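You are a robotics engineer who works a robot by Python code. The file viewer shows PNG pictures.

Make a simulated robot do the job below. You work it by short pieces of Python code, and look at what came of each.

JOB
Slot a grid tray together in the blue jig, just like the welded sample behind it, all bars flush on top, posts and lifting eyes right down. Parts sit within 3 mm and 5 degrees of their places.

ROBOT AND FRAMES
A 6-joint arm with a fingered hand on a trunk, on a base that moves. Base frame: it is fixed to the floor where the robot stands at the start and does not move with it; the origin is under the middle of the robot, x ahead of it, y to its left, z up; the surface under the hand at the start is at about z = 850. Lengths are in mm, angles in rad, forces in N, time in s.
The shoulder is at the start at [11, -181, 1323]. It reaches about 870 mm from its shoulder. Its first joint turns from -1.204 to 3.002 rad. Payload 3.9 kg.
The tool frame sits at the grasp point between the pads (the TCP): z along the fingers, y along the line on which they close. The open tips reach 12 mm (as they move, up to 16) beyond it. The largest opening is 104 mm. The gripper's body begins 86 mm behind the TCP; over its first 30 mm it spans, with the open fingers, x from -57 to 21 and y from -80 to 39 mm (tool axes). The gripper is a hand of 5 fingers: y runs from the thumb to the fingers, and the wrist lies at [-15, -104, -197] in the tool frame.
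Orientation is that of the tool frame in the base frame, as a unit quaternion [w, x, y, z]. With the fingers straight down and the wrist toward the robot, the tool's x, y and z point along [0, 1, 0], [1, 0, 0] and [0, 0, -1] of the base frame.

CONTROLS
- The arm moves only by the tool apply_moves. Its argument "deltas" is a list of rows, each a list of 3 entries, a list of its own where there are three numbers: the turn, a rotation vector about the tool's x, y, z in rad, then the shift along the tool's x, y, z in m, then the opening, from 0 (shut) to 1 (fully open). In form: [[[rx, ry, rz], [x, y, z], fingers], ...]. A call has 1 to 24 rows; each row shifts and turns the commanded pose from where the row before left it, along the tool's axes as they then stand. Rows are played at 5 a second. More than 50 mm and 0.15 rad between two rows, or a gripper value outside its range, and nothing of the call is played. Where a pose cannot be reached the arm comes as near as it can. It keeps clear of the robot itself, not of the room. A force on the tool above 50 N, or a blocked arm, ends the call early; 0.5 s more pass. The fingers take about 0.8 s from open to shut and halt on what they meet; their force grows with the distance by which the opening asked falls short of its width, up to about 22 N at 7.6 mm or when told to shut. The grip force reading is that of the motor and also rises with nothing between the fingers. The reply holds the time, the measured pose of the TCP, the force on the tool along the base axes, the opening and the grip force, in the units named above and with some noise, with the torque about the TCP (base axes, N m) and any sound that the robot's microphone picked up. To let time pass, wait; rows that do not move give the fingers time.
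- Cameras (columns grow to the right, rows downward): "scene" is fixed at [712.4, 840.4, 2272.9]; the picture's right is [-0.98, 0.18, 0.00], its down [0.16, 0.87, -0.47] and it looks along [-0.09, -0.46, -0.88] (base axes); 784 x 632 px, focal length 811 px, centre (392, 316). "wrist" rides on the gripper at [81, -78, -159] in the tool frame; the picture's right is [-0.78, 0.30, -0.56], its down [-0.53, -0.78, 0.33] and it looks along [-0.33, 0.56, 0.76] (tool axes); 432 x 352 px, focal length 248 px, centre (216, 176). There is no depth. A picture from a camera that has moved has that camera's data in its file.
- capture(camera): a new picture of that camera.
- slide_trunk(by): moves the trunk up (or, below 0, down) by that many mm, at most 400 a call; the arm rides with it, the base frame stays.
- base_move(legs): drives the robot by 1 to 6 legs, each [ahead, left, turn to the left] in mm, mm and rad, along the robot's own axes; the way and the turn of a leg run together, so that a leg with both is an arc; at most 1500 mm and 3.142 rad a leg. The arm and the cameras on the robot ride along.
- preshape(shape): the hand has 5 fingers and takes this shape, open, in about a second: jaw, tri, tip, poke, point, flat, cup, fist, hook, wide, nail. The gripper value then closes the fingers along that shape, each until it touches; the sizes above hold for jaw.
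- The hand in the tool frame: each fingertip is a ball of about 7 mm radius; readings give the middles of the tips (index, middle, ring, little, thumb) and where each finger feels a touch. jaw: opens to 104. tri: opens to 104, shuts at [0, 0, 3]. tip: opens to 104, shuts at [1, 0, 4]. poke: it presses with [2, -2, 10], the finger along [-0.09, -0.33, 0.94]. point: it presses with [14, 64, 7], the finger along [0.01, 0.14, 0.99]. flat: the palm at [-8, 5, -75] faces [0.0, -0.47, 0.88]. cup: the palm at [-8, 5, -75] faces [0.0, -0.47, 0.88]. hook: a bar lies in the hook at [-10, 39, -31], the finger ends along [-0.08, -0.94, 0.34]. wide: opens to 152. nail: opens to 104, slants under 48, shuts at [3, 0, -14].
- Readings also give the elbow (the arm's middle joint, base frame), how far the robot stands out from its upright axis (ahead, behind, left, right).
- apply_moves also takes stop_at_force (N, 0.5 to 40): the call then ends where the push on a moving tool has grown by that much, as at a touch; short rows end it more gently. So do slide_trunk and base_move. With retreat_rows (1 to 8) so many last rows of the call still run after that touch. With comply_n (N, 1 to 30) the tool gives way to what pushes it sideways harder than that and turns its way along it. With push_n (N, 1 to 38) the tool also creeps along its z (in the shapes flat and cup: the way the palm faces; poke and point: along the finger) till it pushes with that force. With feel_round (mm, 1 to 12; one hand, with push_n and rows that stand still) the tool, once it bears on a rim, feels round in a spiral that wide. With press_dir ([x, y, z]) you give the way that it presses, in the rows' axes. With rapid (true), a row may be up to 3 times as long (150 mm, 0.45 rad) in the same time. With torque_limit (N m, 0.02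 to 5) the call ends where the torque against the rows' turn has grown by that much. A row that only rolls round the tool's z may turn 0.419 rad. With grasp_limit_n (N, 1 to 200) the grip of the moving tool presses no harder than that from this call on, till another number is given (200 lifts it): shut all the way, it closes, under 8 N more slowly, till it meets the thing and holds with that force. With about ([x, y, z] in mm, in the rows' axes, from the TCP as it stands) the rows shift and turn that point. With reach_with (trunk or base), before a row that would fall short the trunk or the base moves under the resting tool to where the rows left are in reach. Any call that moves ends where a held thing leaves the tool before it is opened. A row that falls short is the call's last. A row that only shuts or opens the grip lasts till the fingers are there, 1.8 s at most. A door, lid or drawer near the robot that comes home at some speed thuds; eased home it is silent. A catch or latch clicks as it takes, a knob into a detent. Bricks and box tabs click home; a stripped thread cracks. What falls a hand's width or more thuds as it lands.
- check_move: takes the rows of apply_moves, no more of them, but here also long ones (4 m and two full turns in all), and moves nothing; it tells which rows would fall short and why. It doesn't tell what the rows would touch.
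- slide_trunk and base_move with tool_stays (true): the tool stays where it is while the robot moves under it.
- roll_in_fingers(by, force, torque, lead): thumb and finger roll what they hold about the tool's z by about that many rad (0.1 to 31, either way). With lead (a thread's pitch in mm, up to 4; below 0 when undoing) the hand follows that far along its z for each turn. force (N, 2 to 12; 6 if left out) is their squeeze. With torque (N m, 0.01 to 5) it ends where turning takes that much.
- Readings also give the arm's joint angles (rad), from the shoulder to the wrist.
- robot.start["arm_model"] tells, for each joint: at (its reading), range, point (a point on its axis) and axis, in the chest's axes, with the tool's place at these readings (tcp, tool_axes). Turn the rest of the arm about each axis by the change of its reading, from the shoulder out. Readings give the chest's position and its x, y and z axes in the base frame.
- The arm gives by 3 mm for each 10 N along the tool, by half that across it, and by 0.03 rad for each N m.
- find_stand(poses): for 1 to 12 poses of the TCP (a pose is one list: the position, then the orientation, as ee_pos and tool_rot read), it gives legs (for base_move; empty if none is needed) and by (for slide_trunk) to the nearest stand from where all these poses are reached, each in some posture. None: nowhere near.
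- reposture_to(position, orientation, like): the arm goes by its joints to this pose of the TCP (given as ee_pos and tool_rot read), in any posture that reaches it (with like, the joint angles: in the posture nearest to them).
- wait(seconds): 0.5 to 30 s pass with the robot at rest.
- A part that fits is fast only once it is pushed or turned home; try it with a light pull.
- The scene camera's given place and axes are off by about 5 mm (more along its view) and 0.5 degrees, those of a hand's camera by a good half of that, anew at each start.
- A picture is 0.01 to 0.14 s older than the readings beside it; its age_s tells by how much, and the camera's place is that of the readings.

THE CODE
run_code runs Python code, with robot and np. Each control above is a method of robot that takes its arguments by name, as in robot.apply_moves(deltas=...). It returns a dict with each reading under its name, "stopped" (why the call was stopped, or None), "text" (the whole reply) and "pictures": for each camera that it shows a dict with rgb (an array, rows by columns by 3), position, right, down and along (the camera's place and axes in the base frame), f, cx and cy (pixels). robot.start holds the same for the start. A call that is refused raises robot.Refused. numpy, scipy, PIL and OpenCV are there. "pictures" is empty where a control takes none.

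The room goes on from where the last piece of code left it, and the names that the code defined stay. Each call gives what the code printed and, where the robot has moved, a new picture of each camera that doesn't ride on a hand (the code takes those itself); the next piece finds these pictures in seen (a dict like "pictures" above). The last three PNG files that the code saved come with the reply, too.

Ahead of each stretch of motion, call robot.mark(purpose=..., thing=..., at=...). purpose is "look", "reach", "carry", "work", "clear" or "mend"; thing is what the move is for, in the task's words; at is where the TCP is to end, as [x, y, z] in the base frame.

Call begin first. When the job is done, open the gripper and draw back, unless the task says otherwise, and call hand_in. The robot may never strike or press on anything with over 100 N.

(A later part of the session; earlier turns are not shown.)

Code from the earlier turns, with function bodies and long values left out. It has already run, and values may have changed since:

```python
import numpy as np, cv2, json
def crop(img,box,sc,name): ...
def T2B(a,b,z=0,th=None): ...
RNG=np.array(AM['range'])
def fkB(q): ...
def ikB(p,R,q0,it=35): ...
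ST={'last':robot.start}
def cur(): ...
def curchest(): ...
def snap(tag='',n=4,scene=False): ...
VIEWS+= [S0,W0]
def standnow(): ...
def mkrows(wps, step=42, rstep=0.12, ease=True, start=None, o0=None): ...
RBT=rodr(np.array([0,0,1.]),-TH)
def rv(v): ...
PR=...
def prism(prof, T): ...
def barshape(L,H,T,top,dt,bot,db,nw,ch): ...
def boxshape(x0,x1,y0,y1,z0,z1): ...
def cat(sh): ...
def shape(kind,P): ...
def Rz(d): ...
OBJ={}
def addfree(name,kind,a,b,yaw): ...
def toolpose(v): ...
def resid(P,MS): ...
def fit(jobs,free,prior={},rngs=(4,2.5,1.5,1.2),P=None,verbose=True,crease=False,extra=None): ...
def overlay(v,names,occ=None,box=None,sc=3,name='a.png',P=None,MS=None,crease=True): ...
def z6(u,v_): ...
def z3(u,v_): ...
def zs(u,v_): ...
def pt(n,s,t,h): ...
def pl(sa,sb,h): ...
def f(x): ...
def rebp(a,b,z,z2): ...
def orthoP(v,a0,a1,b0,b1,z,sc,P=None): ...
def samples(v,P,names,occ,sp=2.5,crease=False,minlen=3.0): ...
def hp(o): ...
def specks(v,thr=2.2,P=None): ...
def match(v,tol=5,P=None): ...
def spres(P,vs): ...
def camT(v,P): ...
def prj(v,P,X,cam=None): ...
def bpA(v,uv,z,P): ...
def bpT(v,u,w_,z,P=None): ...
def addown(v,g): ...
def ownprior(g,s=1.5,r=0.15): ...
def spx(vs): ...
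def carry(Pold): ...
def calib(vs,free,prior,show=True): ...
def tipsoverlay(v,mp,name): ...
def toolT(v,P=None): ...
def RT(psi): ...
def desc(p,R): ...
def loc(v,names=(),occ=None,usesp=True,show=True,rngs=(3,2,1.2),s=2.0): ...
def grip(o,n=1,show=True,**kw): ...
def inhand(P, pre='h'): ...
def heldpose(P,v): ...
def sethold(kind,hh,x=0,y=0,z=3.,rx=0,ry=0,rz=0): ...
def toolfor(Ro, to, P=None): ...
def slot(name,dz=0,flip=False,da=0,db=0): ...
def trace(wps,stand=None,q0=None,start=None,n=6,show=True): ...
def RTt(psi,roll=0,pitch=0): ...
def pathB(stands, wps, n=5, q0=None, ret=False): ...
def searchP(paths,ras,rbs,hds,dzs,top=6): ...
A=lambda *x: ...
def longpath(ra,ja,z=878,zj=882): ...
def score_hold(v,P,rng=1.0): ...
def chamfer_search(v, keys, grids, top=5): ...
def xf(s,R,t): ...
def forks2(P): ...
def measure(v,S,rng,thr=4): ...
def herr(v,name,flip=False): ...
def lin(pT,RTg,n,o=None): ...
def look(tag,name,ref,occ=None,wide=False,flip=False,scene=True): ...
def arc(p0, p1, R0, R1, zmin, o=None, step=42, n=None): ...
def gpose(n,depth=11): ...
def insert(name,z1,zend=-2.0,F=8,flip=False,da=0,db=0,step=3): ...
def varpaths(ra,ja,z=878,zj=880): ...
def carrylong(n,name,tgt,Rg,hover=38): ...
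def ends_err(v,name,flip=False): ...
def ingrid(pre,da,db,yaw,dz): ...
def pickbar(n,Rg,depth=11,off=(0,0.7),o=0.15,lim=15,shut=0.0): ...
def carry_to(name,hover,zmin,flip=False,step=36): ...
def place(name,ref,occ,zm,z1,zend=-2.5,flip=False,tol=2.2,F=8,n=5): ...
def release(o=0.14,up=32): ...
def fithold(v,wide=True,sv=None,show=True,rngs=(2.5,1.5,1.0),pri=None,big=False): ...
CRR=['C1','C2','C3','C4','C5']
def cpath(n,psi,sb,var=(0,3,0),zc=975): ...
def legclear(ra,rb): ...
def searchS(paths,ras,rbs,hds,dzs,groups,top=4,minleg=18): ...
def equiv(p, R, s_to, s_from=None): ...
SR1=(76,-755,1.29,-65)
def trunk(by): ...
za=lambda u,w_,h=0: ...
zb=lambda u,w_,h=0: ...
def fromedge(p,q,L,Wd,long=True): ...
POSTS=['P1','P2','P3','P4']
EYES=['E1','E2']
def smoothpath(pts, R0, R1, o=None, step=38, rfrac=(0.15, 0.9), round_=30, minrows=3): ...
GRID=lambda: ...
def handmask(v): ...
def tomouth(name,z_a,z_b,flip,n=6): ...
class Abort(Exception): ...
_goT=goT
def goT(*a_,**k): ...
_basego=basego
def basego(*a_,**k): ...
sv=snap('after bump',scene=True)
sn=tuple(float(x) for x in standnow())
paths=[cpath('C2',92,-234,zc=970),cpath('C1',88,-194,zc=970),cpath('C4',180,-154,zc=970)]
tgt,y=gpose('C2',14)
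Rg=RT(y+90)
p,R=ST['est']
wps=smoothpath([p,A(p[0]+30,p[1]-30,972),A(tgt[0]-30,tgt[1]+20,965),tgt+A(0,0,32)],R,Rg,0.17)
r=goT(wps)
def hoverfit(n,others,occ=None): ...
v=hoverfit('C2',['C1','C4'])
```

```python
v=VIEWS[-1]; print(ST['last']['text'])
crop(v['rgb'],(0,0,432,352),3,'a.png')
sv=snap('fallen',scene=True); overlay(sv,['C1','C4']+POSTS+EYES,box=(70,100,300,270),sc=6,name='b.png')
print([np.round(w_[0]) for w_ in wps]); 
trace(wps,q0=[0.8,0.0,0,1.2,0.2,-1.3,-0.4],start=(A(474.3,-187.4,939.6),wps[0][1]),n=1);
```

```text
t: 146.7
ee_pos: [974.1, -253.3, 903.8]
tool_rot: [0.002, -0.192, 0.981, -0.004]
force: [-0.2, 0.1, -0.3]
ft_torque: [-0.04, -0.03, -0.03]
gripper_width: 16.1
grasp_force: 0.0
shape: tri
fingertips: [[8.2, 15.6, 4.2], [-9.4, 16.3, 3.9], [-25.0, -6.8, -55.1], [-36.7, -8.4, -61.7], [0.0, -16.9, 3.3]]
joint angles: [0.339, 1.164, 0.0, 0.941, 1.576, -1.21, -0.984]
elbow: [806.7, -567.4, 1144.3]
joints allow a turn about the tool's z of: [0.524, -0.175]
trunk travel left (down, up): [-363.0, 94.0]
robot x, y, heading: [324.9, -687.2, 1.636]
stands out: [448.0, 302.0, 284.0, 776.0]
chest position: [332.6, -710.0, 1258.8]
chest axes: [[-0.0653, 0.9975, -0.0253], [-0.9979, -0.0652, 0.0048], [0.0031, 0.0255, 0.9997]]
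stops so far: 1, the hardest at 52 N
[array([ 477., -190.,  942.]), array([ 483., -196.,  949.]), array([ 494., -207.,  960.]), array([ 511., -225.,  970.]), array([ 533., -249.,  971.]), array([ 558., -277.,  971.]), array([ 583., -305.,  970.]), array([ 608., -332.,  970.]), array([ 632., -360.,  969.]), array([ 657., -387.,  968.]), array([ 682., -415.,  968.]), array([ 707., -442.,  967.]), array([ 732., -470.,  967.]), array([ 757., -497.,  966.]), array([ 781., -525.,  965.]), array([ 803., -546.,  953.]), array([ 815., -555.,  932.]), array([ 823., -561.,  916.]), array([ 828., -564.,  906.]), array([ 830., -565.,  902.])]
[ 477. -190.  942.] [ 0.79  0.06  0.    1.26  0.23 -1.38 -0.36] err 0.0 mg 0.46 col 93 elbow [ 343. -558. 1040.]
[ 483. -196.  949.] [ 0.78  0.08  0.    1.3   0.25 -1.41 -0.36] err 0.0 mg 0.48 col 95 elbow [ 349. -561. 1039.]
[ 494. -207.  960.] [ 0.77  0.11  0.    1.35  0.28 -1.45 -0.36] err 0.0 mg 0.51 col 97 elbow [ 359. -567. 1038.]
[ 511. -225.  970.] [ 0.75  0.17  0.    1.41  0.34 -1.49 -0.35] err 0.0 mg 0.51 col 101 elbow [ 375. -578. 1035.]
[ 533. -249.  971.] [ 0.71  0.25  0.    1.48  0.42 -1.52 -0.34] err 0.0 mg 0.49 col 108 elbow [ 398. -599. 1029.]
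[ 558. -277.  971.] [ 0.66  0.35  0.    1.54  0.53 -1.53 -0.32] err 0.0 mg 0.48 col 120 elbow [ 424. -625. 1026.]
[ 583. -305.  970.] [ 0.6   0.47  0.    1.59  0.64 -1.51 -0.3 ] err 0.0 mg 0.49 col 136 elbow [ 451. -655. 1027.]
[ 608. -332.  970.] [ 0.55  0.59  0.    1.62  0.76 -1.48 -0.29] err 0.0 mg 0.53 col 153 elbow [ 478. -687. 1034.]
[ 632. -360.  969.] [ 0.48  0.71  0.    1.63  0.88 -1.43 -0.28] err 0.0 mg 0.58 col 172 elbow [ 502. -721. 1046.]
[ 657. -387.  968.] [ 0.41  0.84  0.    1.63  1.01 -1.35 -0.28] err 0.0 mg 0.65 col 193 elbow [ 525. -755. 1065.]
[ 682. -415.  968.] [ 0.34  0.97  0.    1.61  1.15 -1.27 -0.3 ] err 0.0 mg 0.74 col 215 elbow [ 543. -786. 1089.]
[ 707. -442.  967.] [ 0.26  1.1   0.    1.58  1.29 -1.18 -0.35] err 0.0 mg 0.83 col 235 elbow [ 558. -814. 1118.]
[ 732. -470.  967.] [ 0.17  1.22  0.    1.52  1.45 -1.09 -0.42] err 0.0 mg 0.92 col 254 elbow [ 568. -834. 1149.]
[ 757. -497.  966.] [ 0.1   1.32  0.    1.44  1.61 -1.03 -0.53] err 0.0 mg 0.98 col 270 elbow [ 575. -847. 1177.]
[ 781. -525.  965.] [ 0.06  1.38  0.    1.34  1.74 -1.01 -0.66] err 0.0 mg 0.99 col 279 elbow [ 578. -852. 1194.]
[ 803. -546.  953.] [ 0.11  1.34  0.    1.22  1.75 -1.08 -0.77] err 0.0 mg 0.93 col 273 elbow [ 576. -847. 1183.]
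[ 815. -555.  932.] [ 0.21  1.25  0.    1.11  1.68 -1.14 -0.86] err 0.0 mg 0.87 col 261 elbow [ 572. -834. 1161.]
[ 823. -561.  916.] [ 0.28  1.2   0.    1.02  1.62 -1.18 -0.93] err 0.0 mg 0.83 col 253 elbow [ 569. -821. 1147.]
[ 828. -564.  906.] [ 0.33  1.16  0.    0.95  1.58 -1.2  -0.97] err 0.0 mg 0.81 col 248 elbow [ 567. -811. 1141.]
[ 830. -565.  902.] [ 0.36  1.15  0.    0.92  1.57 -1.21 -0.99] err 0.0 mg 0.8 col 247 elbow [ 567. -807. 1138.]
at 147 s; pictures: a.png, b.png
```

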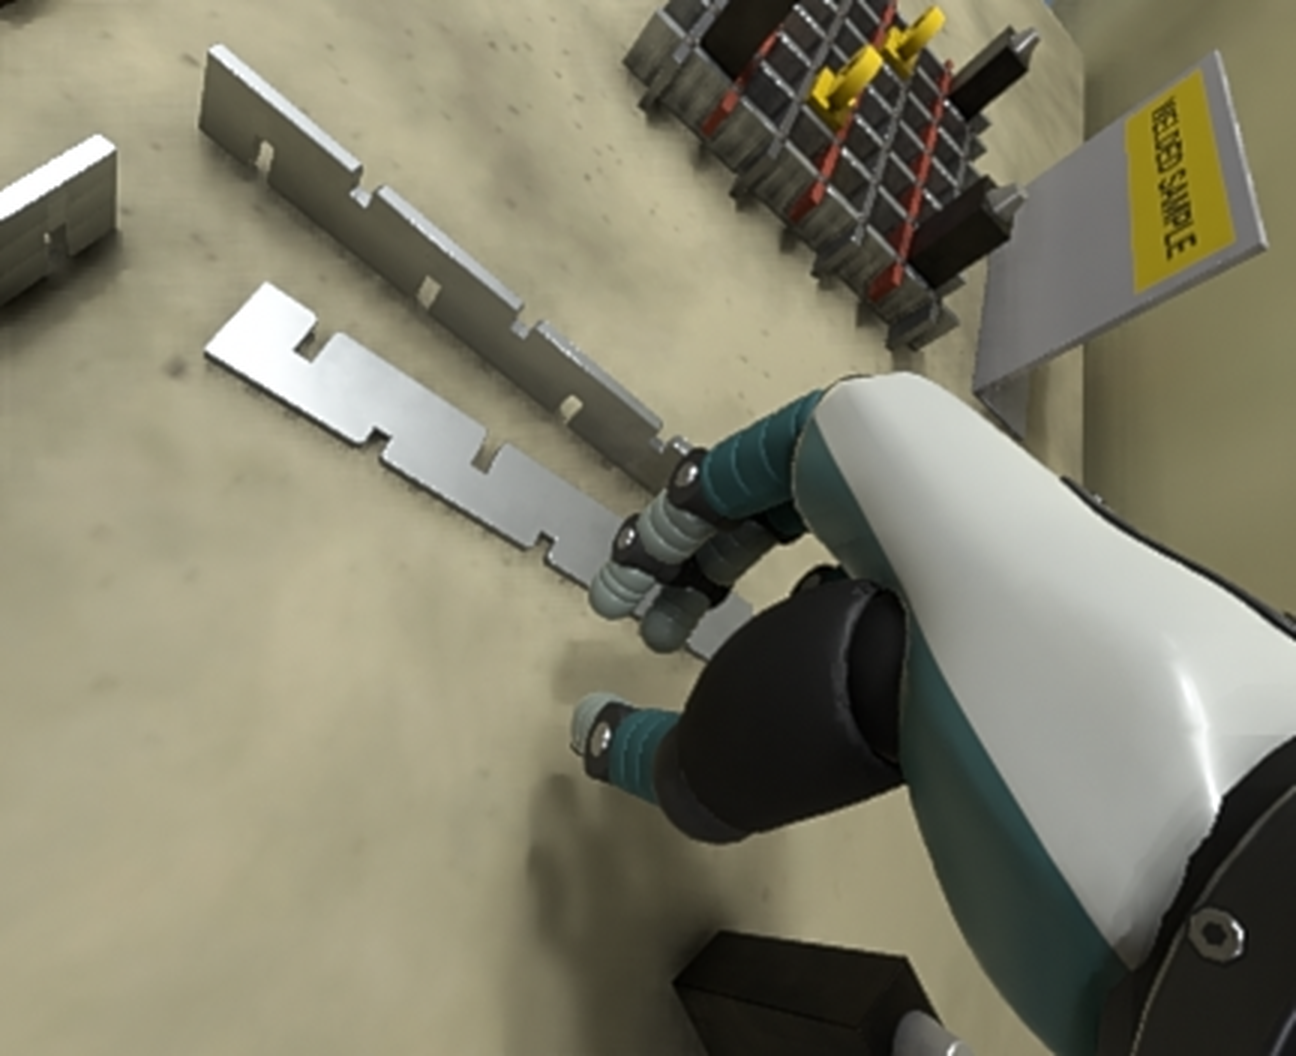

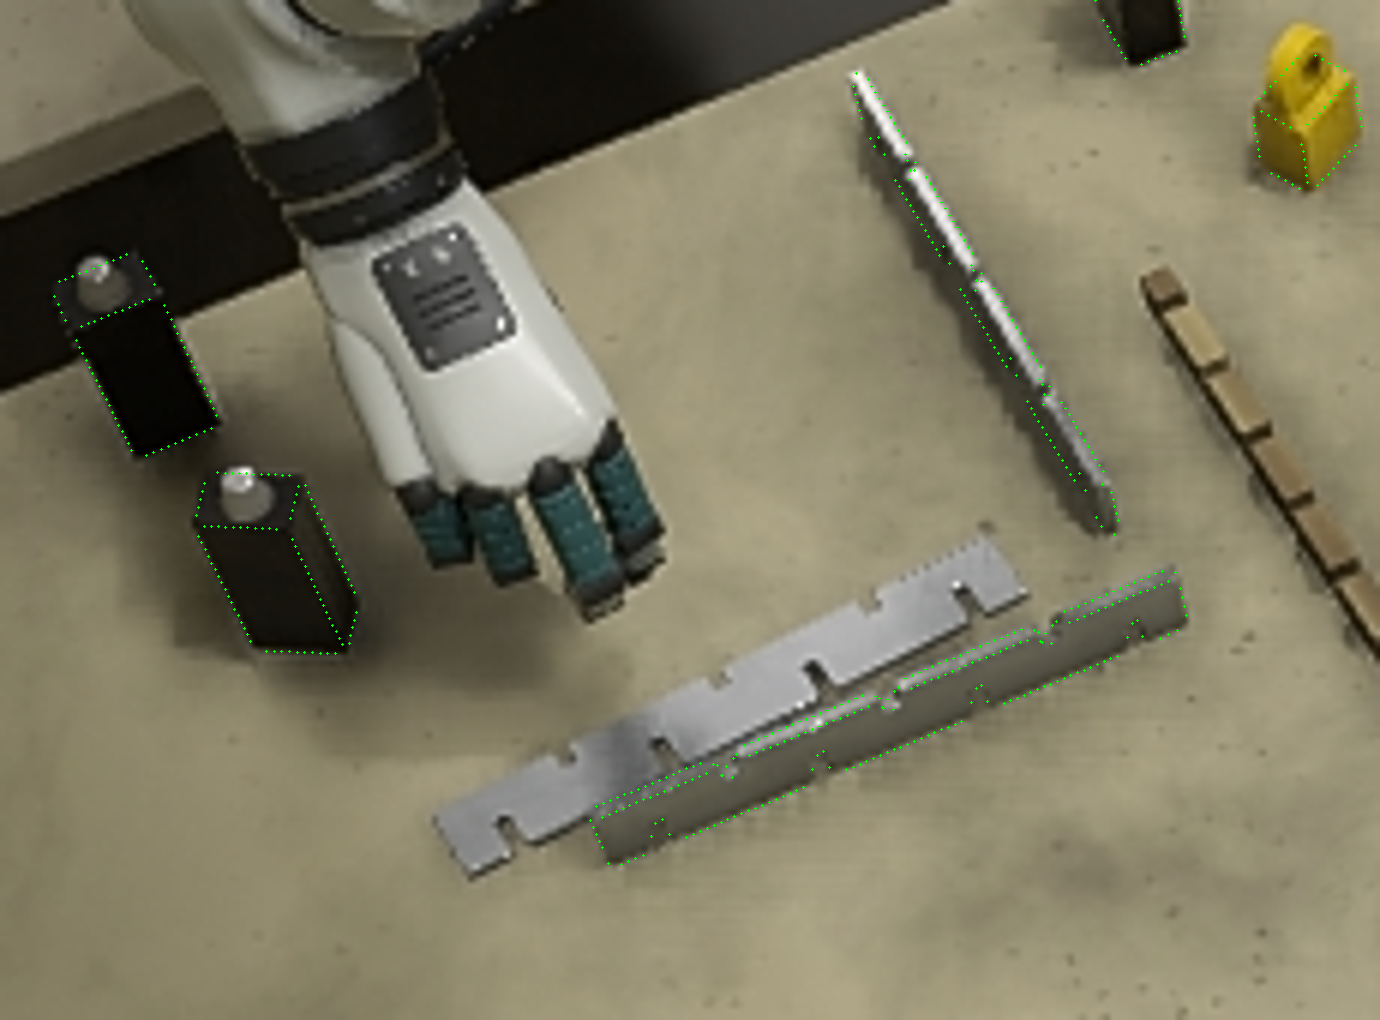

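```python
def jinfo(q):
    pp,_,pt_,axs=fkB(np.array([q],float)); J=np.concatenate([np.cross(axs,pp[:,None]-pt_)/300,axs],2)[0]; return np.linalg.det(J),np.linalg.svd(J,compute_uv=False)[-1]
for q in ([0.79,0.06,0,1.26,0.23,-1.38,-0.36],[0.41,0.84,0,1.63,1.01,-1.35,-0.28],[0.1,1.32,0,1.44,1.61,-1.03,-0.53],[0.06,1.38,0,1.34,1.74,-1.01,-0.66],[0.21,1.25,0,1.11,1.68,-1.14,-0.86],[0.339,1.164,0,0.941,1.576,-1.21,-0.984],[-0.16,1.54,0,1.21,2.11,-0.92,-0.9],[-0.412,1.312,0,1.344,1.19,-0.4,0.23],[0.066,0.354,0,1.944,0.124,-1.391,0.41]): print(q,np.round(jinfo(q),3))
# other solutions for the poses near the end of that path
cp,cR=curchest(); U,_,Vt=np.linalg.svd(cR); cR=U@Vt; rng_=np.random.default_rng(0)
for w_ in [wps[i] for i in (12,14,15,16,17,19)]:
    N=150; Q=rng_.uniform(RNG[:,0],RNG[:,1],(N,7)); q,e,_=ikB(np.tile(cR.T@(RBT.T@w_[0]-cp),(N,1)),np.tile(cR.T@RBT.T@w_[1],(N,1,1)),Q,it=80)
    ok=(e<0.5)&((q>=RNG[:,0])&(q<=RNG[:,1])).all(1); print(w_[0].round(),np.unique(q[ok].round(1),axis=0).tolist())
```

```text
[0.79, 0.06, 0, 1.26, 0.23, -1.38, -0.36] [-1.426  0.387]
[0.41, 0.84, 0, 1.63, 1.01, -1.35, -0.28] [-0.747  0.267]
[0.1, 1.32, 0, 1.44, 1.61, -1.03, -0.53] [-0.295  0.11 ]
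[0.06, 1.38, 0, 1.34, 1.74, -1.01, -0.66] [-0.249  0.09 ]
[0.21, 1.25, 0, 1.11, 1.68, -1.14, -0.86] [-0.382  0.118]
[0.339, 1.164, 0, 0.941, 1.576, -1.21, -0.984] [-0.408  0.113]
[-0.16, 1.54, 0, 1.21, 2.11, -0.92, -0.9] [-0.128  0.045]
[-0.412, 1.312, 0, 1.344, 1.19, -0.4, 0.23] [-0.128  0.098]
[0.066, 0.354, 0, 1.944, 0.124, -1.391, 0.41] [-0.775  0.349]
[ 732. -470.  967.] [[-0.8, 1.8, 0.0, 1.2, -0.2, 0.6, 1.8], [0.2, 1.2, 0.0, 1.5, 1.4, -1.1, -0.4], [0.3, 1.2, 0.0, 1.1, -1.6, 1.1, 2.3]]
[ 781. -525.  965.] [[-0.8, 1.8, 0.0, 1.1, -0.2, 0.7, 1.7], [0.1, 1.4, 0.0, 1.3, 1.7, -1.0, -0.7], [0.2, 1.2, 0.0, 0.9, -1.4, 1.2, 2.0]]
[ 803. -546.  953.] [[-0.9, 1.8, 0.0, 1.0, 0.0, 0.8, 1.5], [0.1, 1.3, 0.0, 1.2, 1.7, -1.1, -0.8], [0.3, 1.2, 0.0, 0.7, -1.4, 1.2, 1.9]]
[ 815. -555.  932.] [[-1.1, 1.8, 0.0, 0.9, 0.3, 0.8, 1.4], [-1.1, 2.1, 0.0, 0.8, -2.8, -0.9, -1.6], [0.2, 1.3, 0.0, 1.1, 1.7, -1.1, -0.9], [0.4, 1.2, 0.0, 0.6, -1.5, 1.2, 1.8]]
[ 823. -561.  916.] [[0.3, 1.2, 0.0, 1.0, 1.6, -1.2, -0.9], [0.4, 1.1, 0.0, 0.5, -1.5, 1.3, 1.7]]
[ 830. -565.  902.] [[0.4, 1.1, 0.0, 0.9, 1.6, -1.2, -1.0], [0.5, 1.1, 0.0, 0.4, -1.6, 1.3, 1.6]]
at 147 s; pictures: none, as the robot has not moved
```

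```python
CRR.remove('C2')
# the fallen bar
PR.update(Fa=815.,Fb=-510.,Fy=0.)
def flatpose(P,v):
    R=Rz(P['Fy'])@rv([np.pi/2,0,0]); return R,A(P['Fa'],P['Fb'],P['zt']+P['T']/2)-R@A(0,0,P['Hc']/2)
OBJ['F']=('cross',flatpose)
X=[bpT(sv,70+u/6,100+w_/6,PR['zt']+5) for u,w_ in [(433,820),(470,878),(985,535),(1028,593)]]; c=np.mean(X,0); d=(X[0]+X[1]-X[2]-X[3]); PR.update(Fa=c[0],Fb=c[1],Fy=np.degrees(np.arctan2(d[1],d[0])))
fit([(v,['F'],['F','C1']),(sv,['F'],['F','C1'])],['Fa','Fb','Fy'],rngs=(3,1.5,1),crease=False)
fit([(v,['C1'],['F','C1'])],['C1a','C1b','C1y'],rngs=(2,1.5,1),crease=True)
tgt,y=gpose('C1',14); Rg=RT(y+90); p,R=ST['est']
robot.mark(purpose='reach',thing='cross bar',at=T2B(*tgt).tolist())
r=goT(smoothpath([p,p+A(-8,12,14),tgt+A(6,-10,46),tgt+A(0,0,36)],R,Rg,0.17,step=22))
v=hoverfit('C1',['F','C4']); print(tgt)
overlay(v,['C1','F','C4'],box=(0,0,330,352),sc=3);
```

```text
n 190 mad 0.081 Fa=807.65±0.14 Fb=-512.77±0.17 Fy=3.40±0.14
n 240 mad 0.102 C1a=762.46±0.15 C1b=-471.27±0.12 C1y=-1.79±0.10
t 149.3 T [ 763.3 -475.1  909.3] psi 88.25 tilt [ 0.02 -0.11] F [0.3, 0.2, 0.5] M [-0.04, -0.01, 0.01] w 16.1 g 0.0 stop None
   > joints allow a turn about the tool's z of: [2.793, -0.524]
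   > stops so far: 1, the hardest at 52 N
loc v71 specks 73 own [ 1.02  2.03  0.26 -0.06  0.02 -0.07] p=[ 762.33 -472.29  908.29] psi=88.27 tilt(x,y up)=[-0.07  0.06]
n 150 mad 0.166 C1a=762.36±0.21 C1b=-471.25±0.17 C1y=-1.75±0.12
[ 762.45952204 -471.2709433   870.06449842]
at 149 s; pictures: scene, a.png
```

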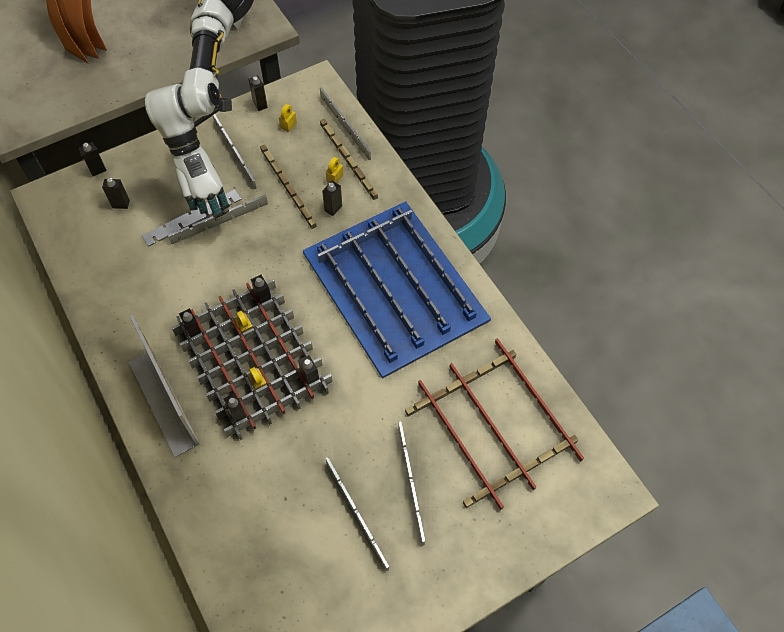

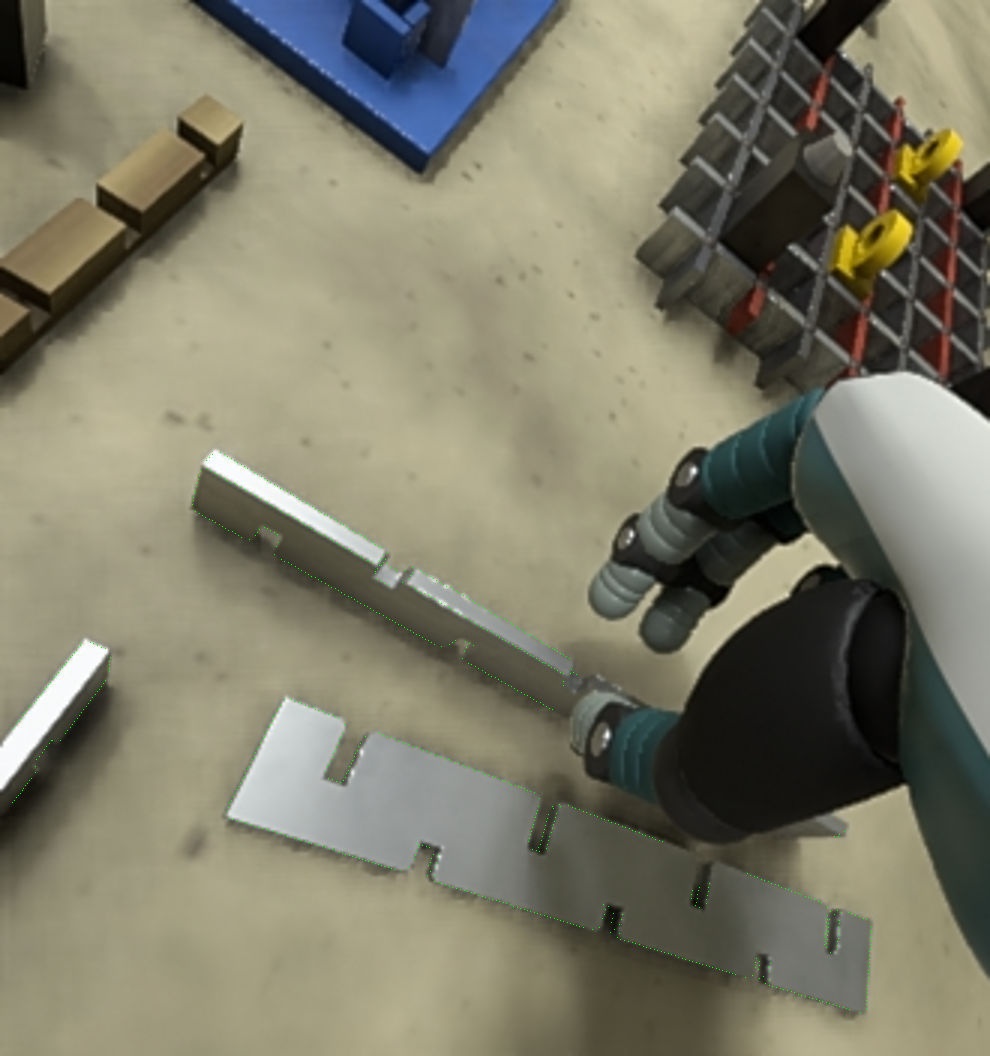

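```python
import inspect
from PIL import Image
v=snap('check'); sv=snap('s',scene=True,n=3)
Image.fromarray(v['rgb']).resize((1296,1056),Image.LANCZOS).save('w.png')
Image.fromarray(sv['rgb']).resize((1568,1264),Image.LANCZOS).save('s.png')
print({k:round(PR[k],2) for k in ['C1a','C1b','C1y']}); print(gpose('C1',14))
```

```text
{'C1a': np.float64(762.36), 'C1b': np.float64(-471.25), 'C1y': np.float64(-1.75)}
(array([ 762.36368732, -471.24802078,  870.06449842]), np.float64(-1.7478784446437614))
at 149 s; pictures: w.png, s.png
```

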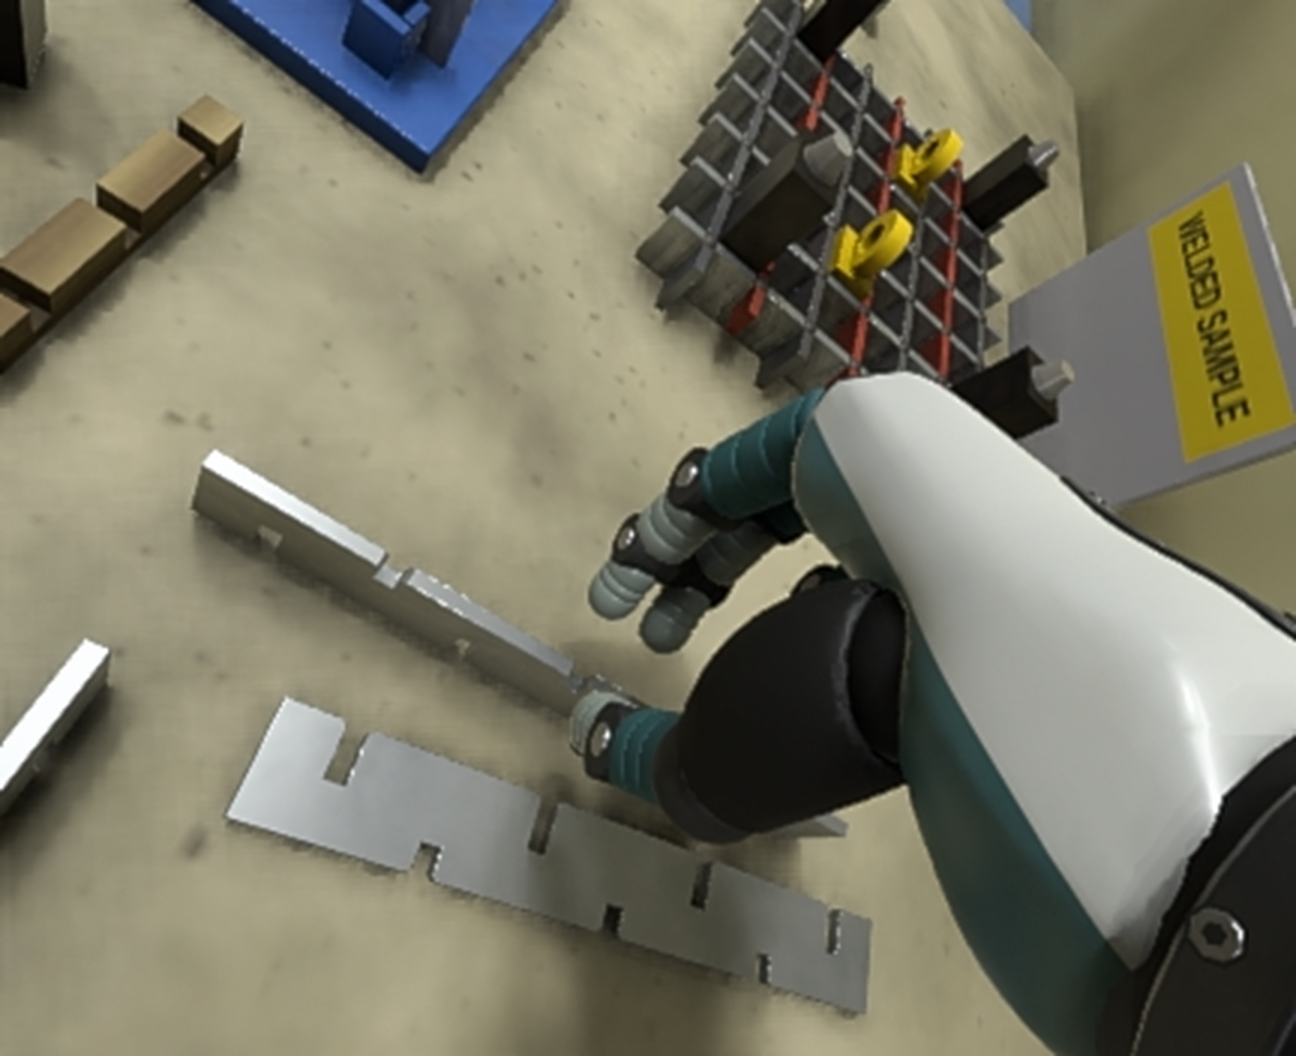

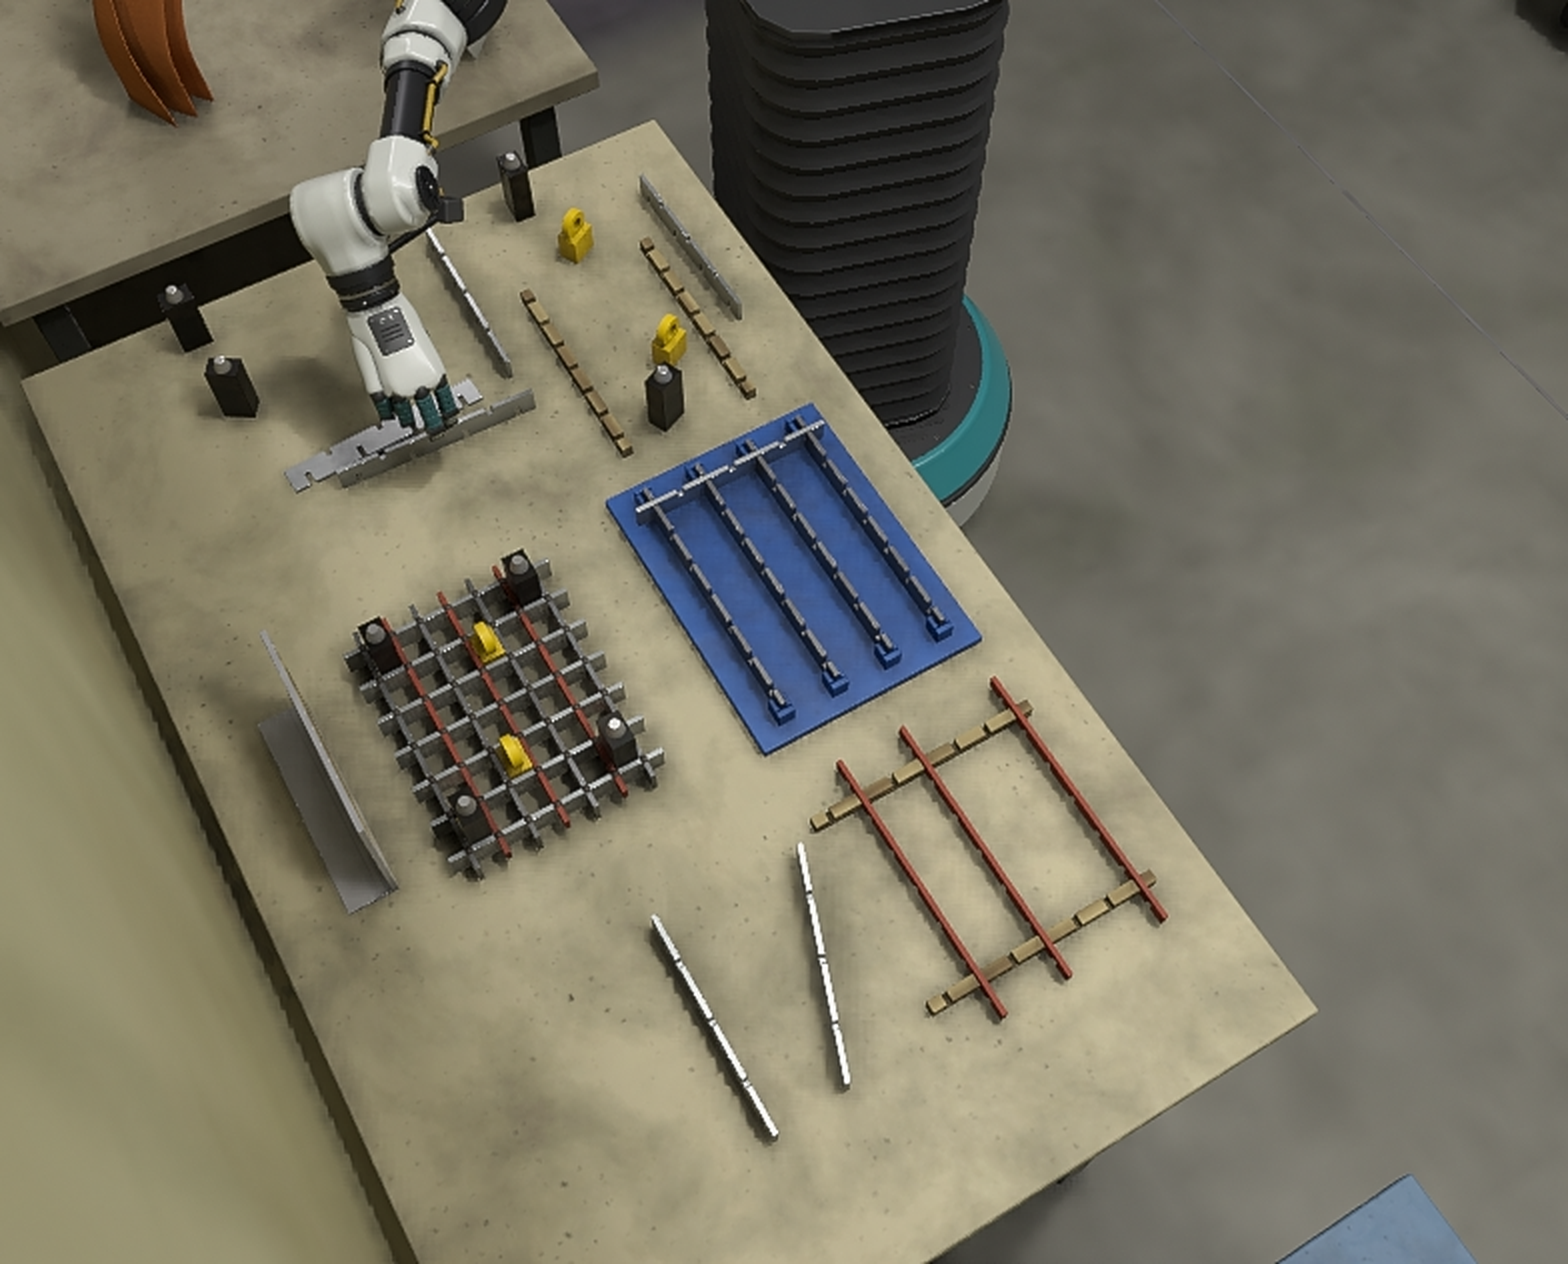

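```python
Rg=RT(PR['C1y']+90); ST['thing']='cross bar'
t0,_=gpose('C1',14)
robot.mark(purpose='reach',thing='cross bar',at=T2B(*t0).tolist())
tgt=pickbar('C1',Rg,depth=14,off=(0,1.5),o=0.17)
print(tgt)
if tgt is not None:
    pS,RS=toolfor(*slot('jC5',36,flip=True))
    robot.mark(purpose='carry',thing='cross bar',at=T2B(*toolfor(*slot('jC5',0,flip=True))[0]).tolist())
    r=goT([(tgt+A(0,0,12),Rg,None,6),(tgt+A(0,0,50),Rg,None,14)])
    v=snap('C1 lifted'); loc(v,[],None); fithold(v,wide=True)
    overlay(v,['h'],['h'],None,3,'w.png')
```

```text
t 151.3 T [ 762.  -471.1  870.1] psi 87.79 tilt [-0.11 -0.02] F [0.0, 0.2, 0.2] M [0.0, -0.02, 0.01] w 16.1 g 0.0 stop None
   > joints allow a turn about the tool's z of: [2.618, -0.524]
   > stops so far: 1, the hardest at 52 N
t 153.5 T [ 762.1 -471.   869.7] psi 87.79 tilt [-0.1  -0.13] F [0.0, 0.1, -0.2] M [0.0, 0.02, 0.01] w 0.0 g 14.8 stop None
   > mean force: [-0.2, -0.13, 0.15]
   > touch: [[9.0, 0.8, 4.2], [-8.7, 1.3, 3.7], -, -, [0.3, -3.0, 3.4]]
   > joints allow a turn about the tool's z of: [2.618, -0.524]
   > stops so far: 1, the hardest at 52 N
[[9.2, 5.8, 4.9], [-8.4, 6.4, 3.1], [-23.9, -6.9, -64.8], [-35.5, -5.5, -69.3], [0.1, -8.7, 3.6]]
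[ 762.40943957 -469.7487187   870.06449842]
t 155.0 T [ 762.3 -472.1  921. ] psi 87.79 tilt [-0.11 -0.02] F [0.5, -0.1, -2.5] M [0.0, 0.04, 0.01] w 0.0 g 14.8 stop None
   > touch: [[8.9, 0.9, 3.8], [-8.9, 1.9, 3.0], -, -, [-0.3, -2.8, 2.8]]
   > joints allow a turn about the tool's z of: [2.793, -0.524]
   > stops so far: 1, the hardest at 52 N
loc v74 specks 69 own [ 0.53  1.34 -0.9   0.08 -0.01 -0.01] p=[ 761.44 -469.17  920.  ] psi=87.87 tilt(x,y up)=[0.02 0.07]
held 139.1 {'hx': -1.05, 'hy': -2.41, 'hz': 1.88, 'hrx': 3.59, 'hry': 0.45, 'hrz': -1.64}
at 155 s; pictures: scene, w.png
```

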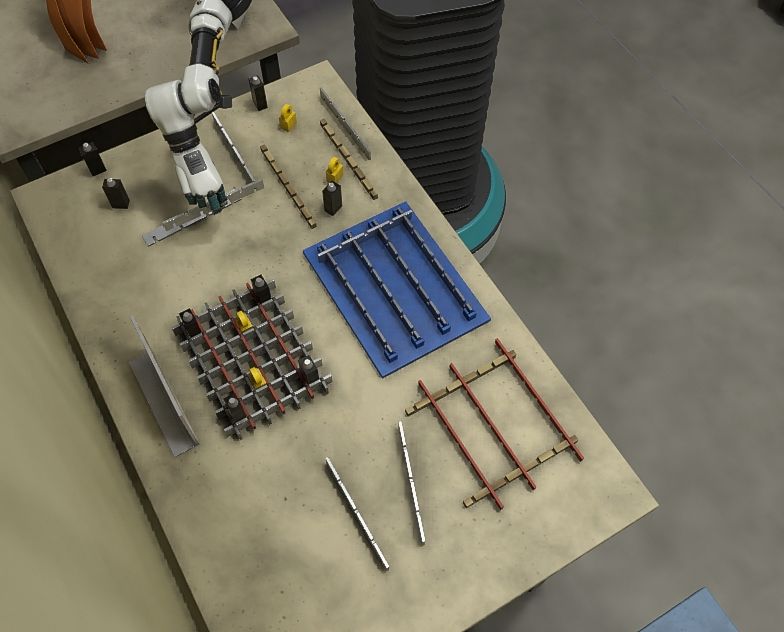

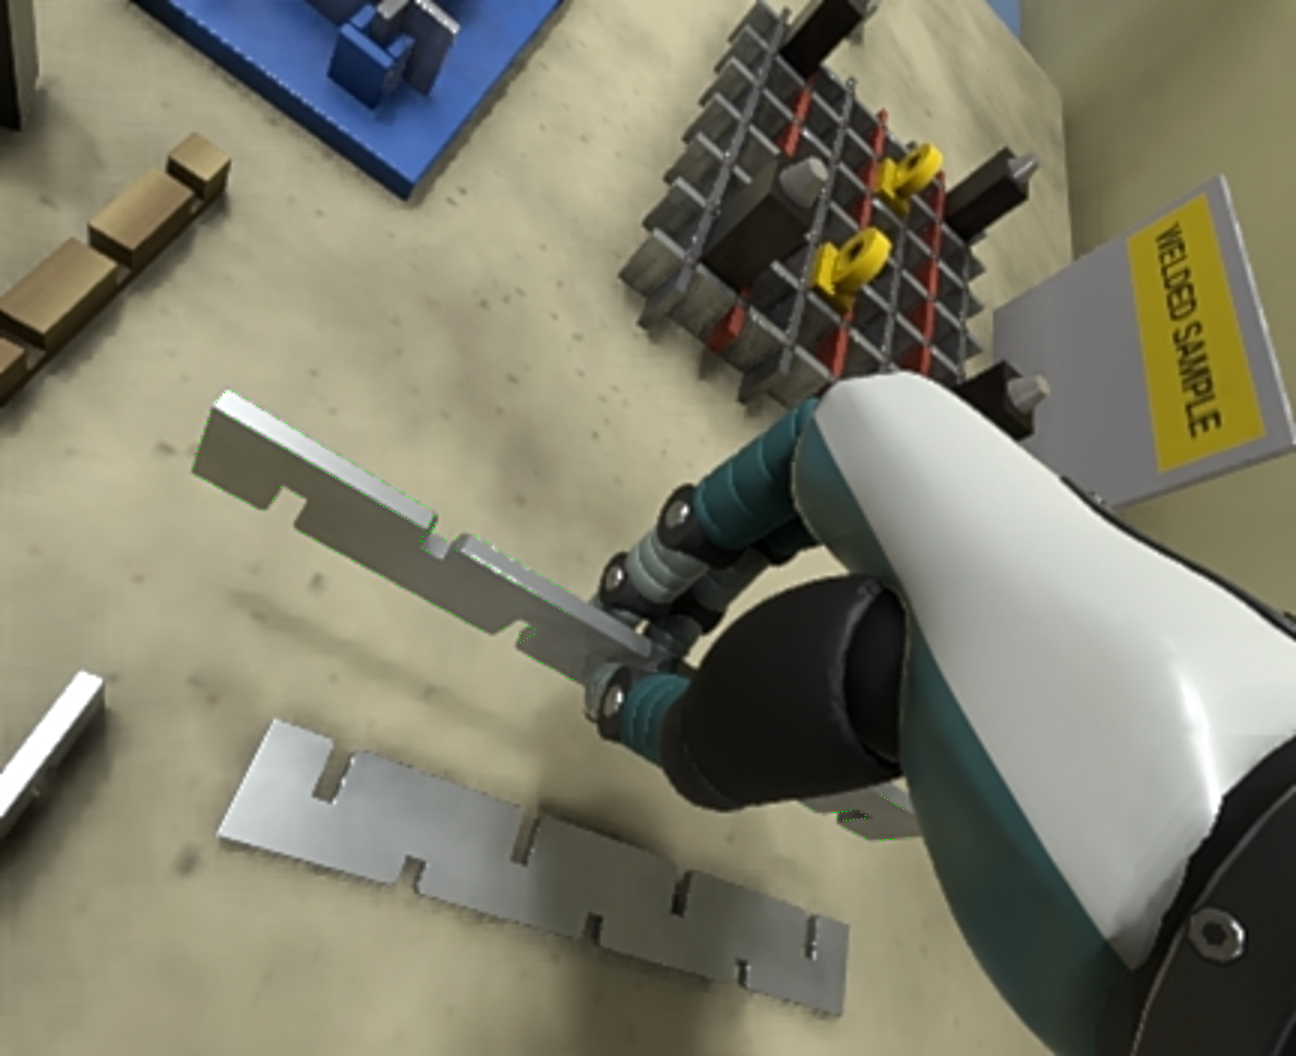

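```python
p,R=ST['est']; pS,RS=toolfor(*slot('jC5',36,flip=True)); print(pS,desc(pS,RS))
wps=smoothpath([p,A(p[0]-15,p[1]+15,974),A(pS[0]+25,pS[1]-25,974),pS],R,RS)
w,q=trace(wps,n=1,show=False); print(w,q.round(2),len(wps))
if w>0.03:
    r=goT(wps)
    v=look('C1 over','jC5',GRID(),wide=True,flip=True)
    overlay(v,GRID()+['h'],GRID()+['h'],None,3,'w.png')
```

```text
[ 519.17769238 -231.62422298  916.99673126] p=[ 519.18 -231.62  917.  ] psi=88.62 tilt(x,y up)=[-0.4   3.59]
0.35473690264614127 [ 0.65  0.19  0.    1.39  0.36 -1.34 -0.28] 14
t 158.3 T [ 520.8 -234.2  917.6] psi 88.61 tilt [-0.09  3.46] F [0.1, -0.5, -2.8] M [0.02, 0.0, 0.01] w 0.0 g 14.9 stop None
   > touch: [[8.9, 1.4, 4.2], [-9.4, 1.7, 3.1], -, -, [-0.5, -3.8, 2.7]]
   > joints allow a turn about the tool's z of: [2.094, -1.047]
   > stops so far: 1, the hardest at 52 N
loc v75 specks 16 own [1.81 1.53 0.69 0.1  0.09 0.06] p=[ 520.82 -231.98  916.68] psi=88.67 tilt(x,y up)=[-0.15  3.64]
held 150.5 {'hx': -1.41, 'hy': -2.27, 'hz': 1.63, 'hrx': 4.5, 'hry': 1.04, 'hrz': -3.4}
  with scene {'hx': -1.22, 'hy': -1.9, 'hz': 2.58, 'hrx': 4.78, 'hry': 0.81, 'hrz': -3.27}
bottom centre off [ 1.78 -0.47 35.94] rot(a,b,z) deg [-0.85  0.79  1.84] ends [array([ 1.87, -3.98, 37.49]), array([ 1.7 ,  3.05, 34.38])]
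at 158 s; pictures: scene, w.png
```

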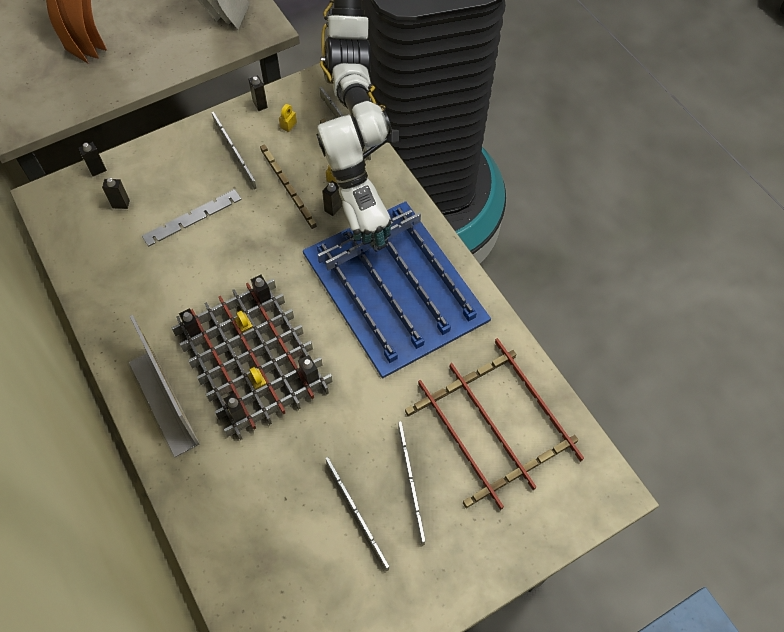

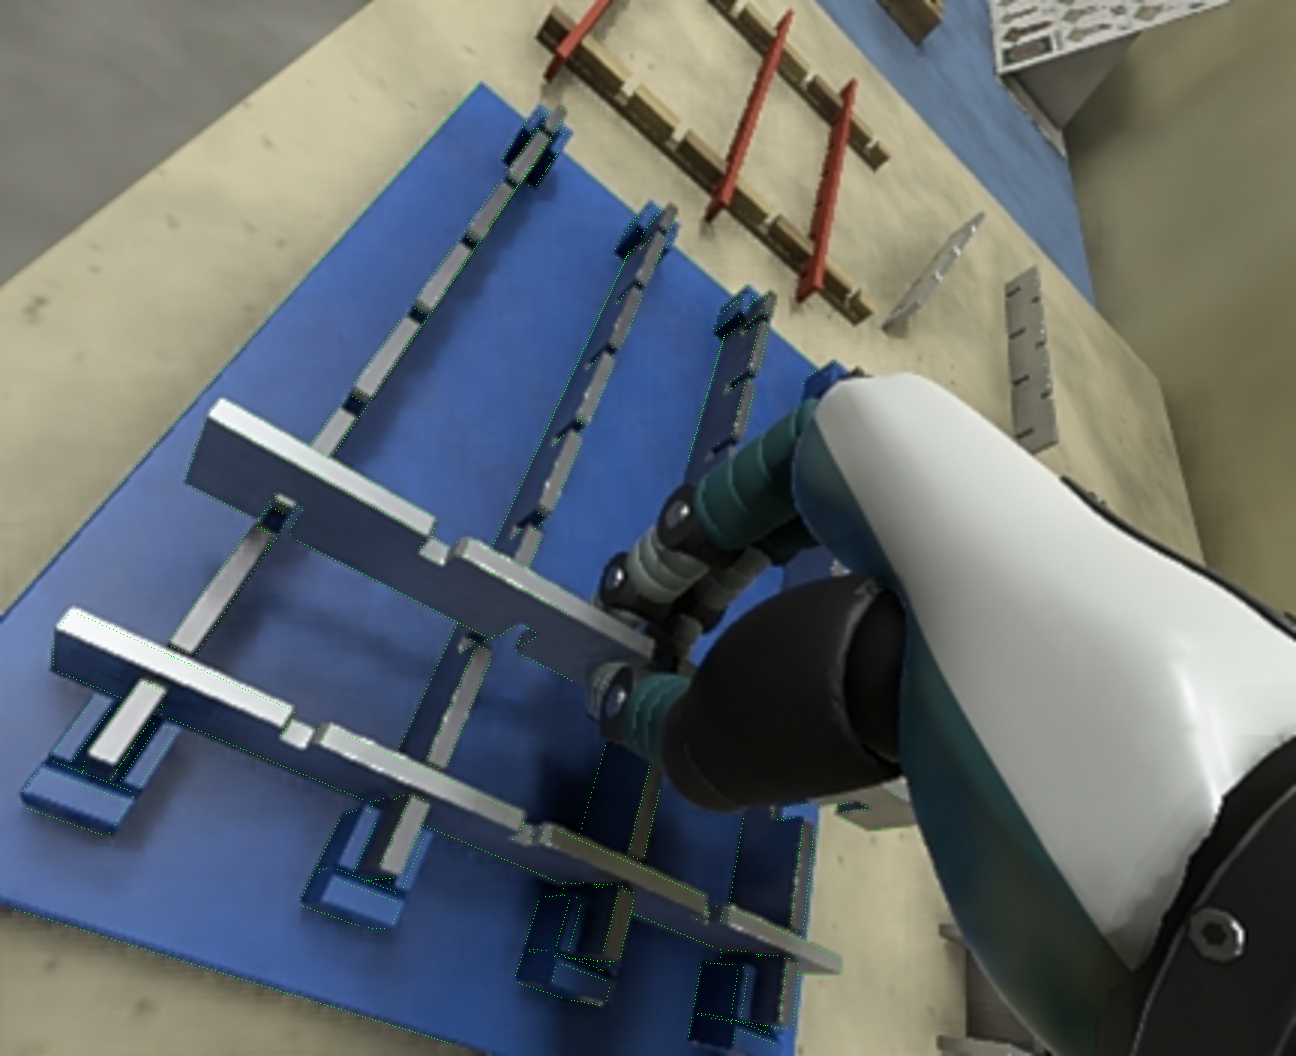

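```python
r=tomouth('jC5',31,18.5,True)
v=look('C1 mouth','jC5',GRID(),wide=True,flip=True); print(ends_err(v,'jC5',True))
overlay(v,GRID()+['h'],GRID()+['h'],None,3,'w.png')
```

```text
t 160.6 T [ 518.8 -233.   898.6] psi 87.13 tilt [-0.86  4.27] F [-0.3, 0.4, -3.0] M [0.0, 0.03, 0.0] w 0.0 g 14.8 stop None
   > touch: [[8.4, 1.7, 3.5], [-8.6, 1.4, 2.7], -, -, [-0.9, -3.7, 3.3]]
   > joints allow a turn about the tool's z of: [2.094, -1.047]
   > stops so far: 1, the hardest at 52 N
loc v77 specks 15 own [ 0.79  1.75  0.6   0.1  -0.02 -0.1 ] p=[ 518.44 -231.39  899.24] psi=87.12 tilt(x,y up)=[-0.81  4.34]
held 151.2 {'hx': -1.41, 'hy': -2.28, 'hz': 1.84, 'hrx': 4.46, 'hry': 0.93, 'hrz': -3.51}
  with scene {'hx': -1.29, 'hy': -2.05, 'hz': 2.44, 'hrx': 4.62, 'hry': 0.76, 'hrz': -3.41}
bottom centre off [-0.42  0.31 18.27] rot(a,b,z) deg [-0.14 -0.01  0.36] ends [array([-0.42, -0.37, 18.26]), array([-0.43,  0.99, 18.28])]
0.9671527716071233
at 161 s; pictures: scene, w.png
```

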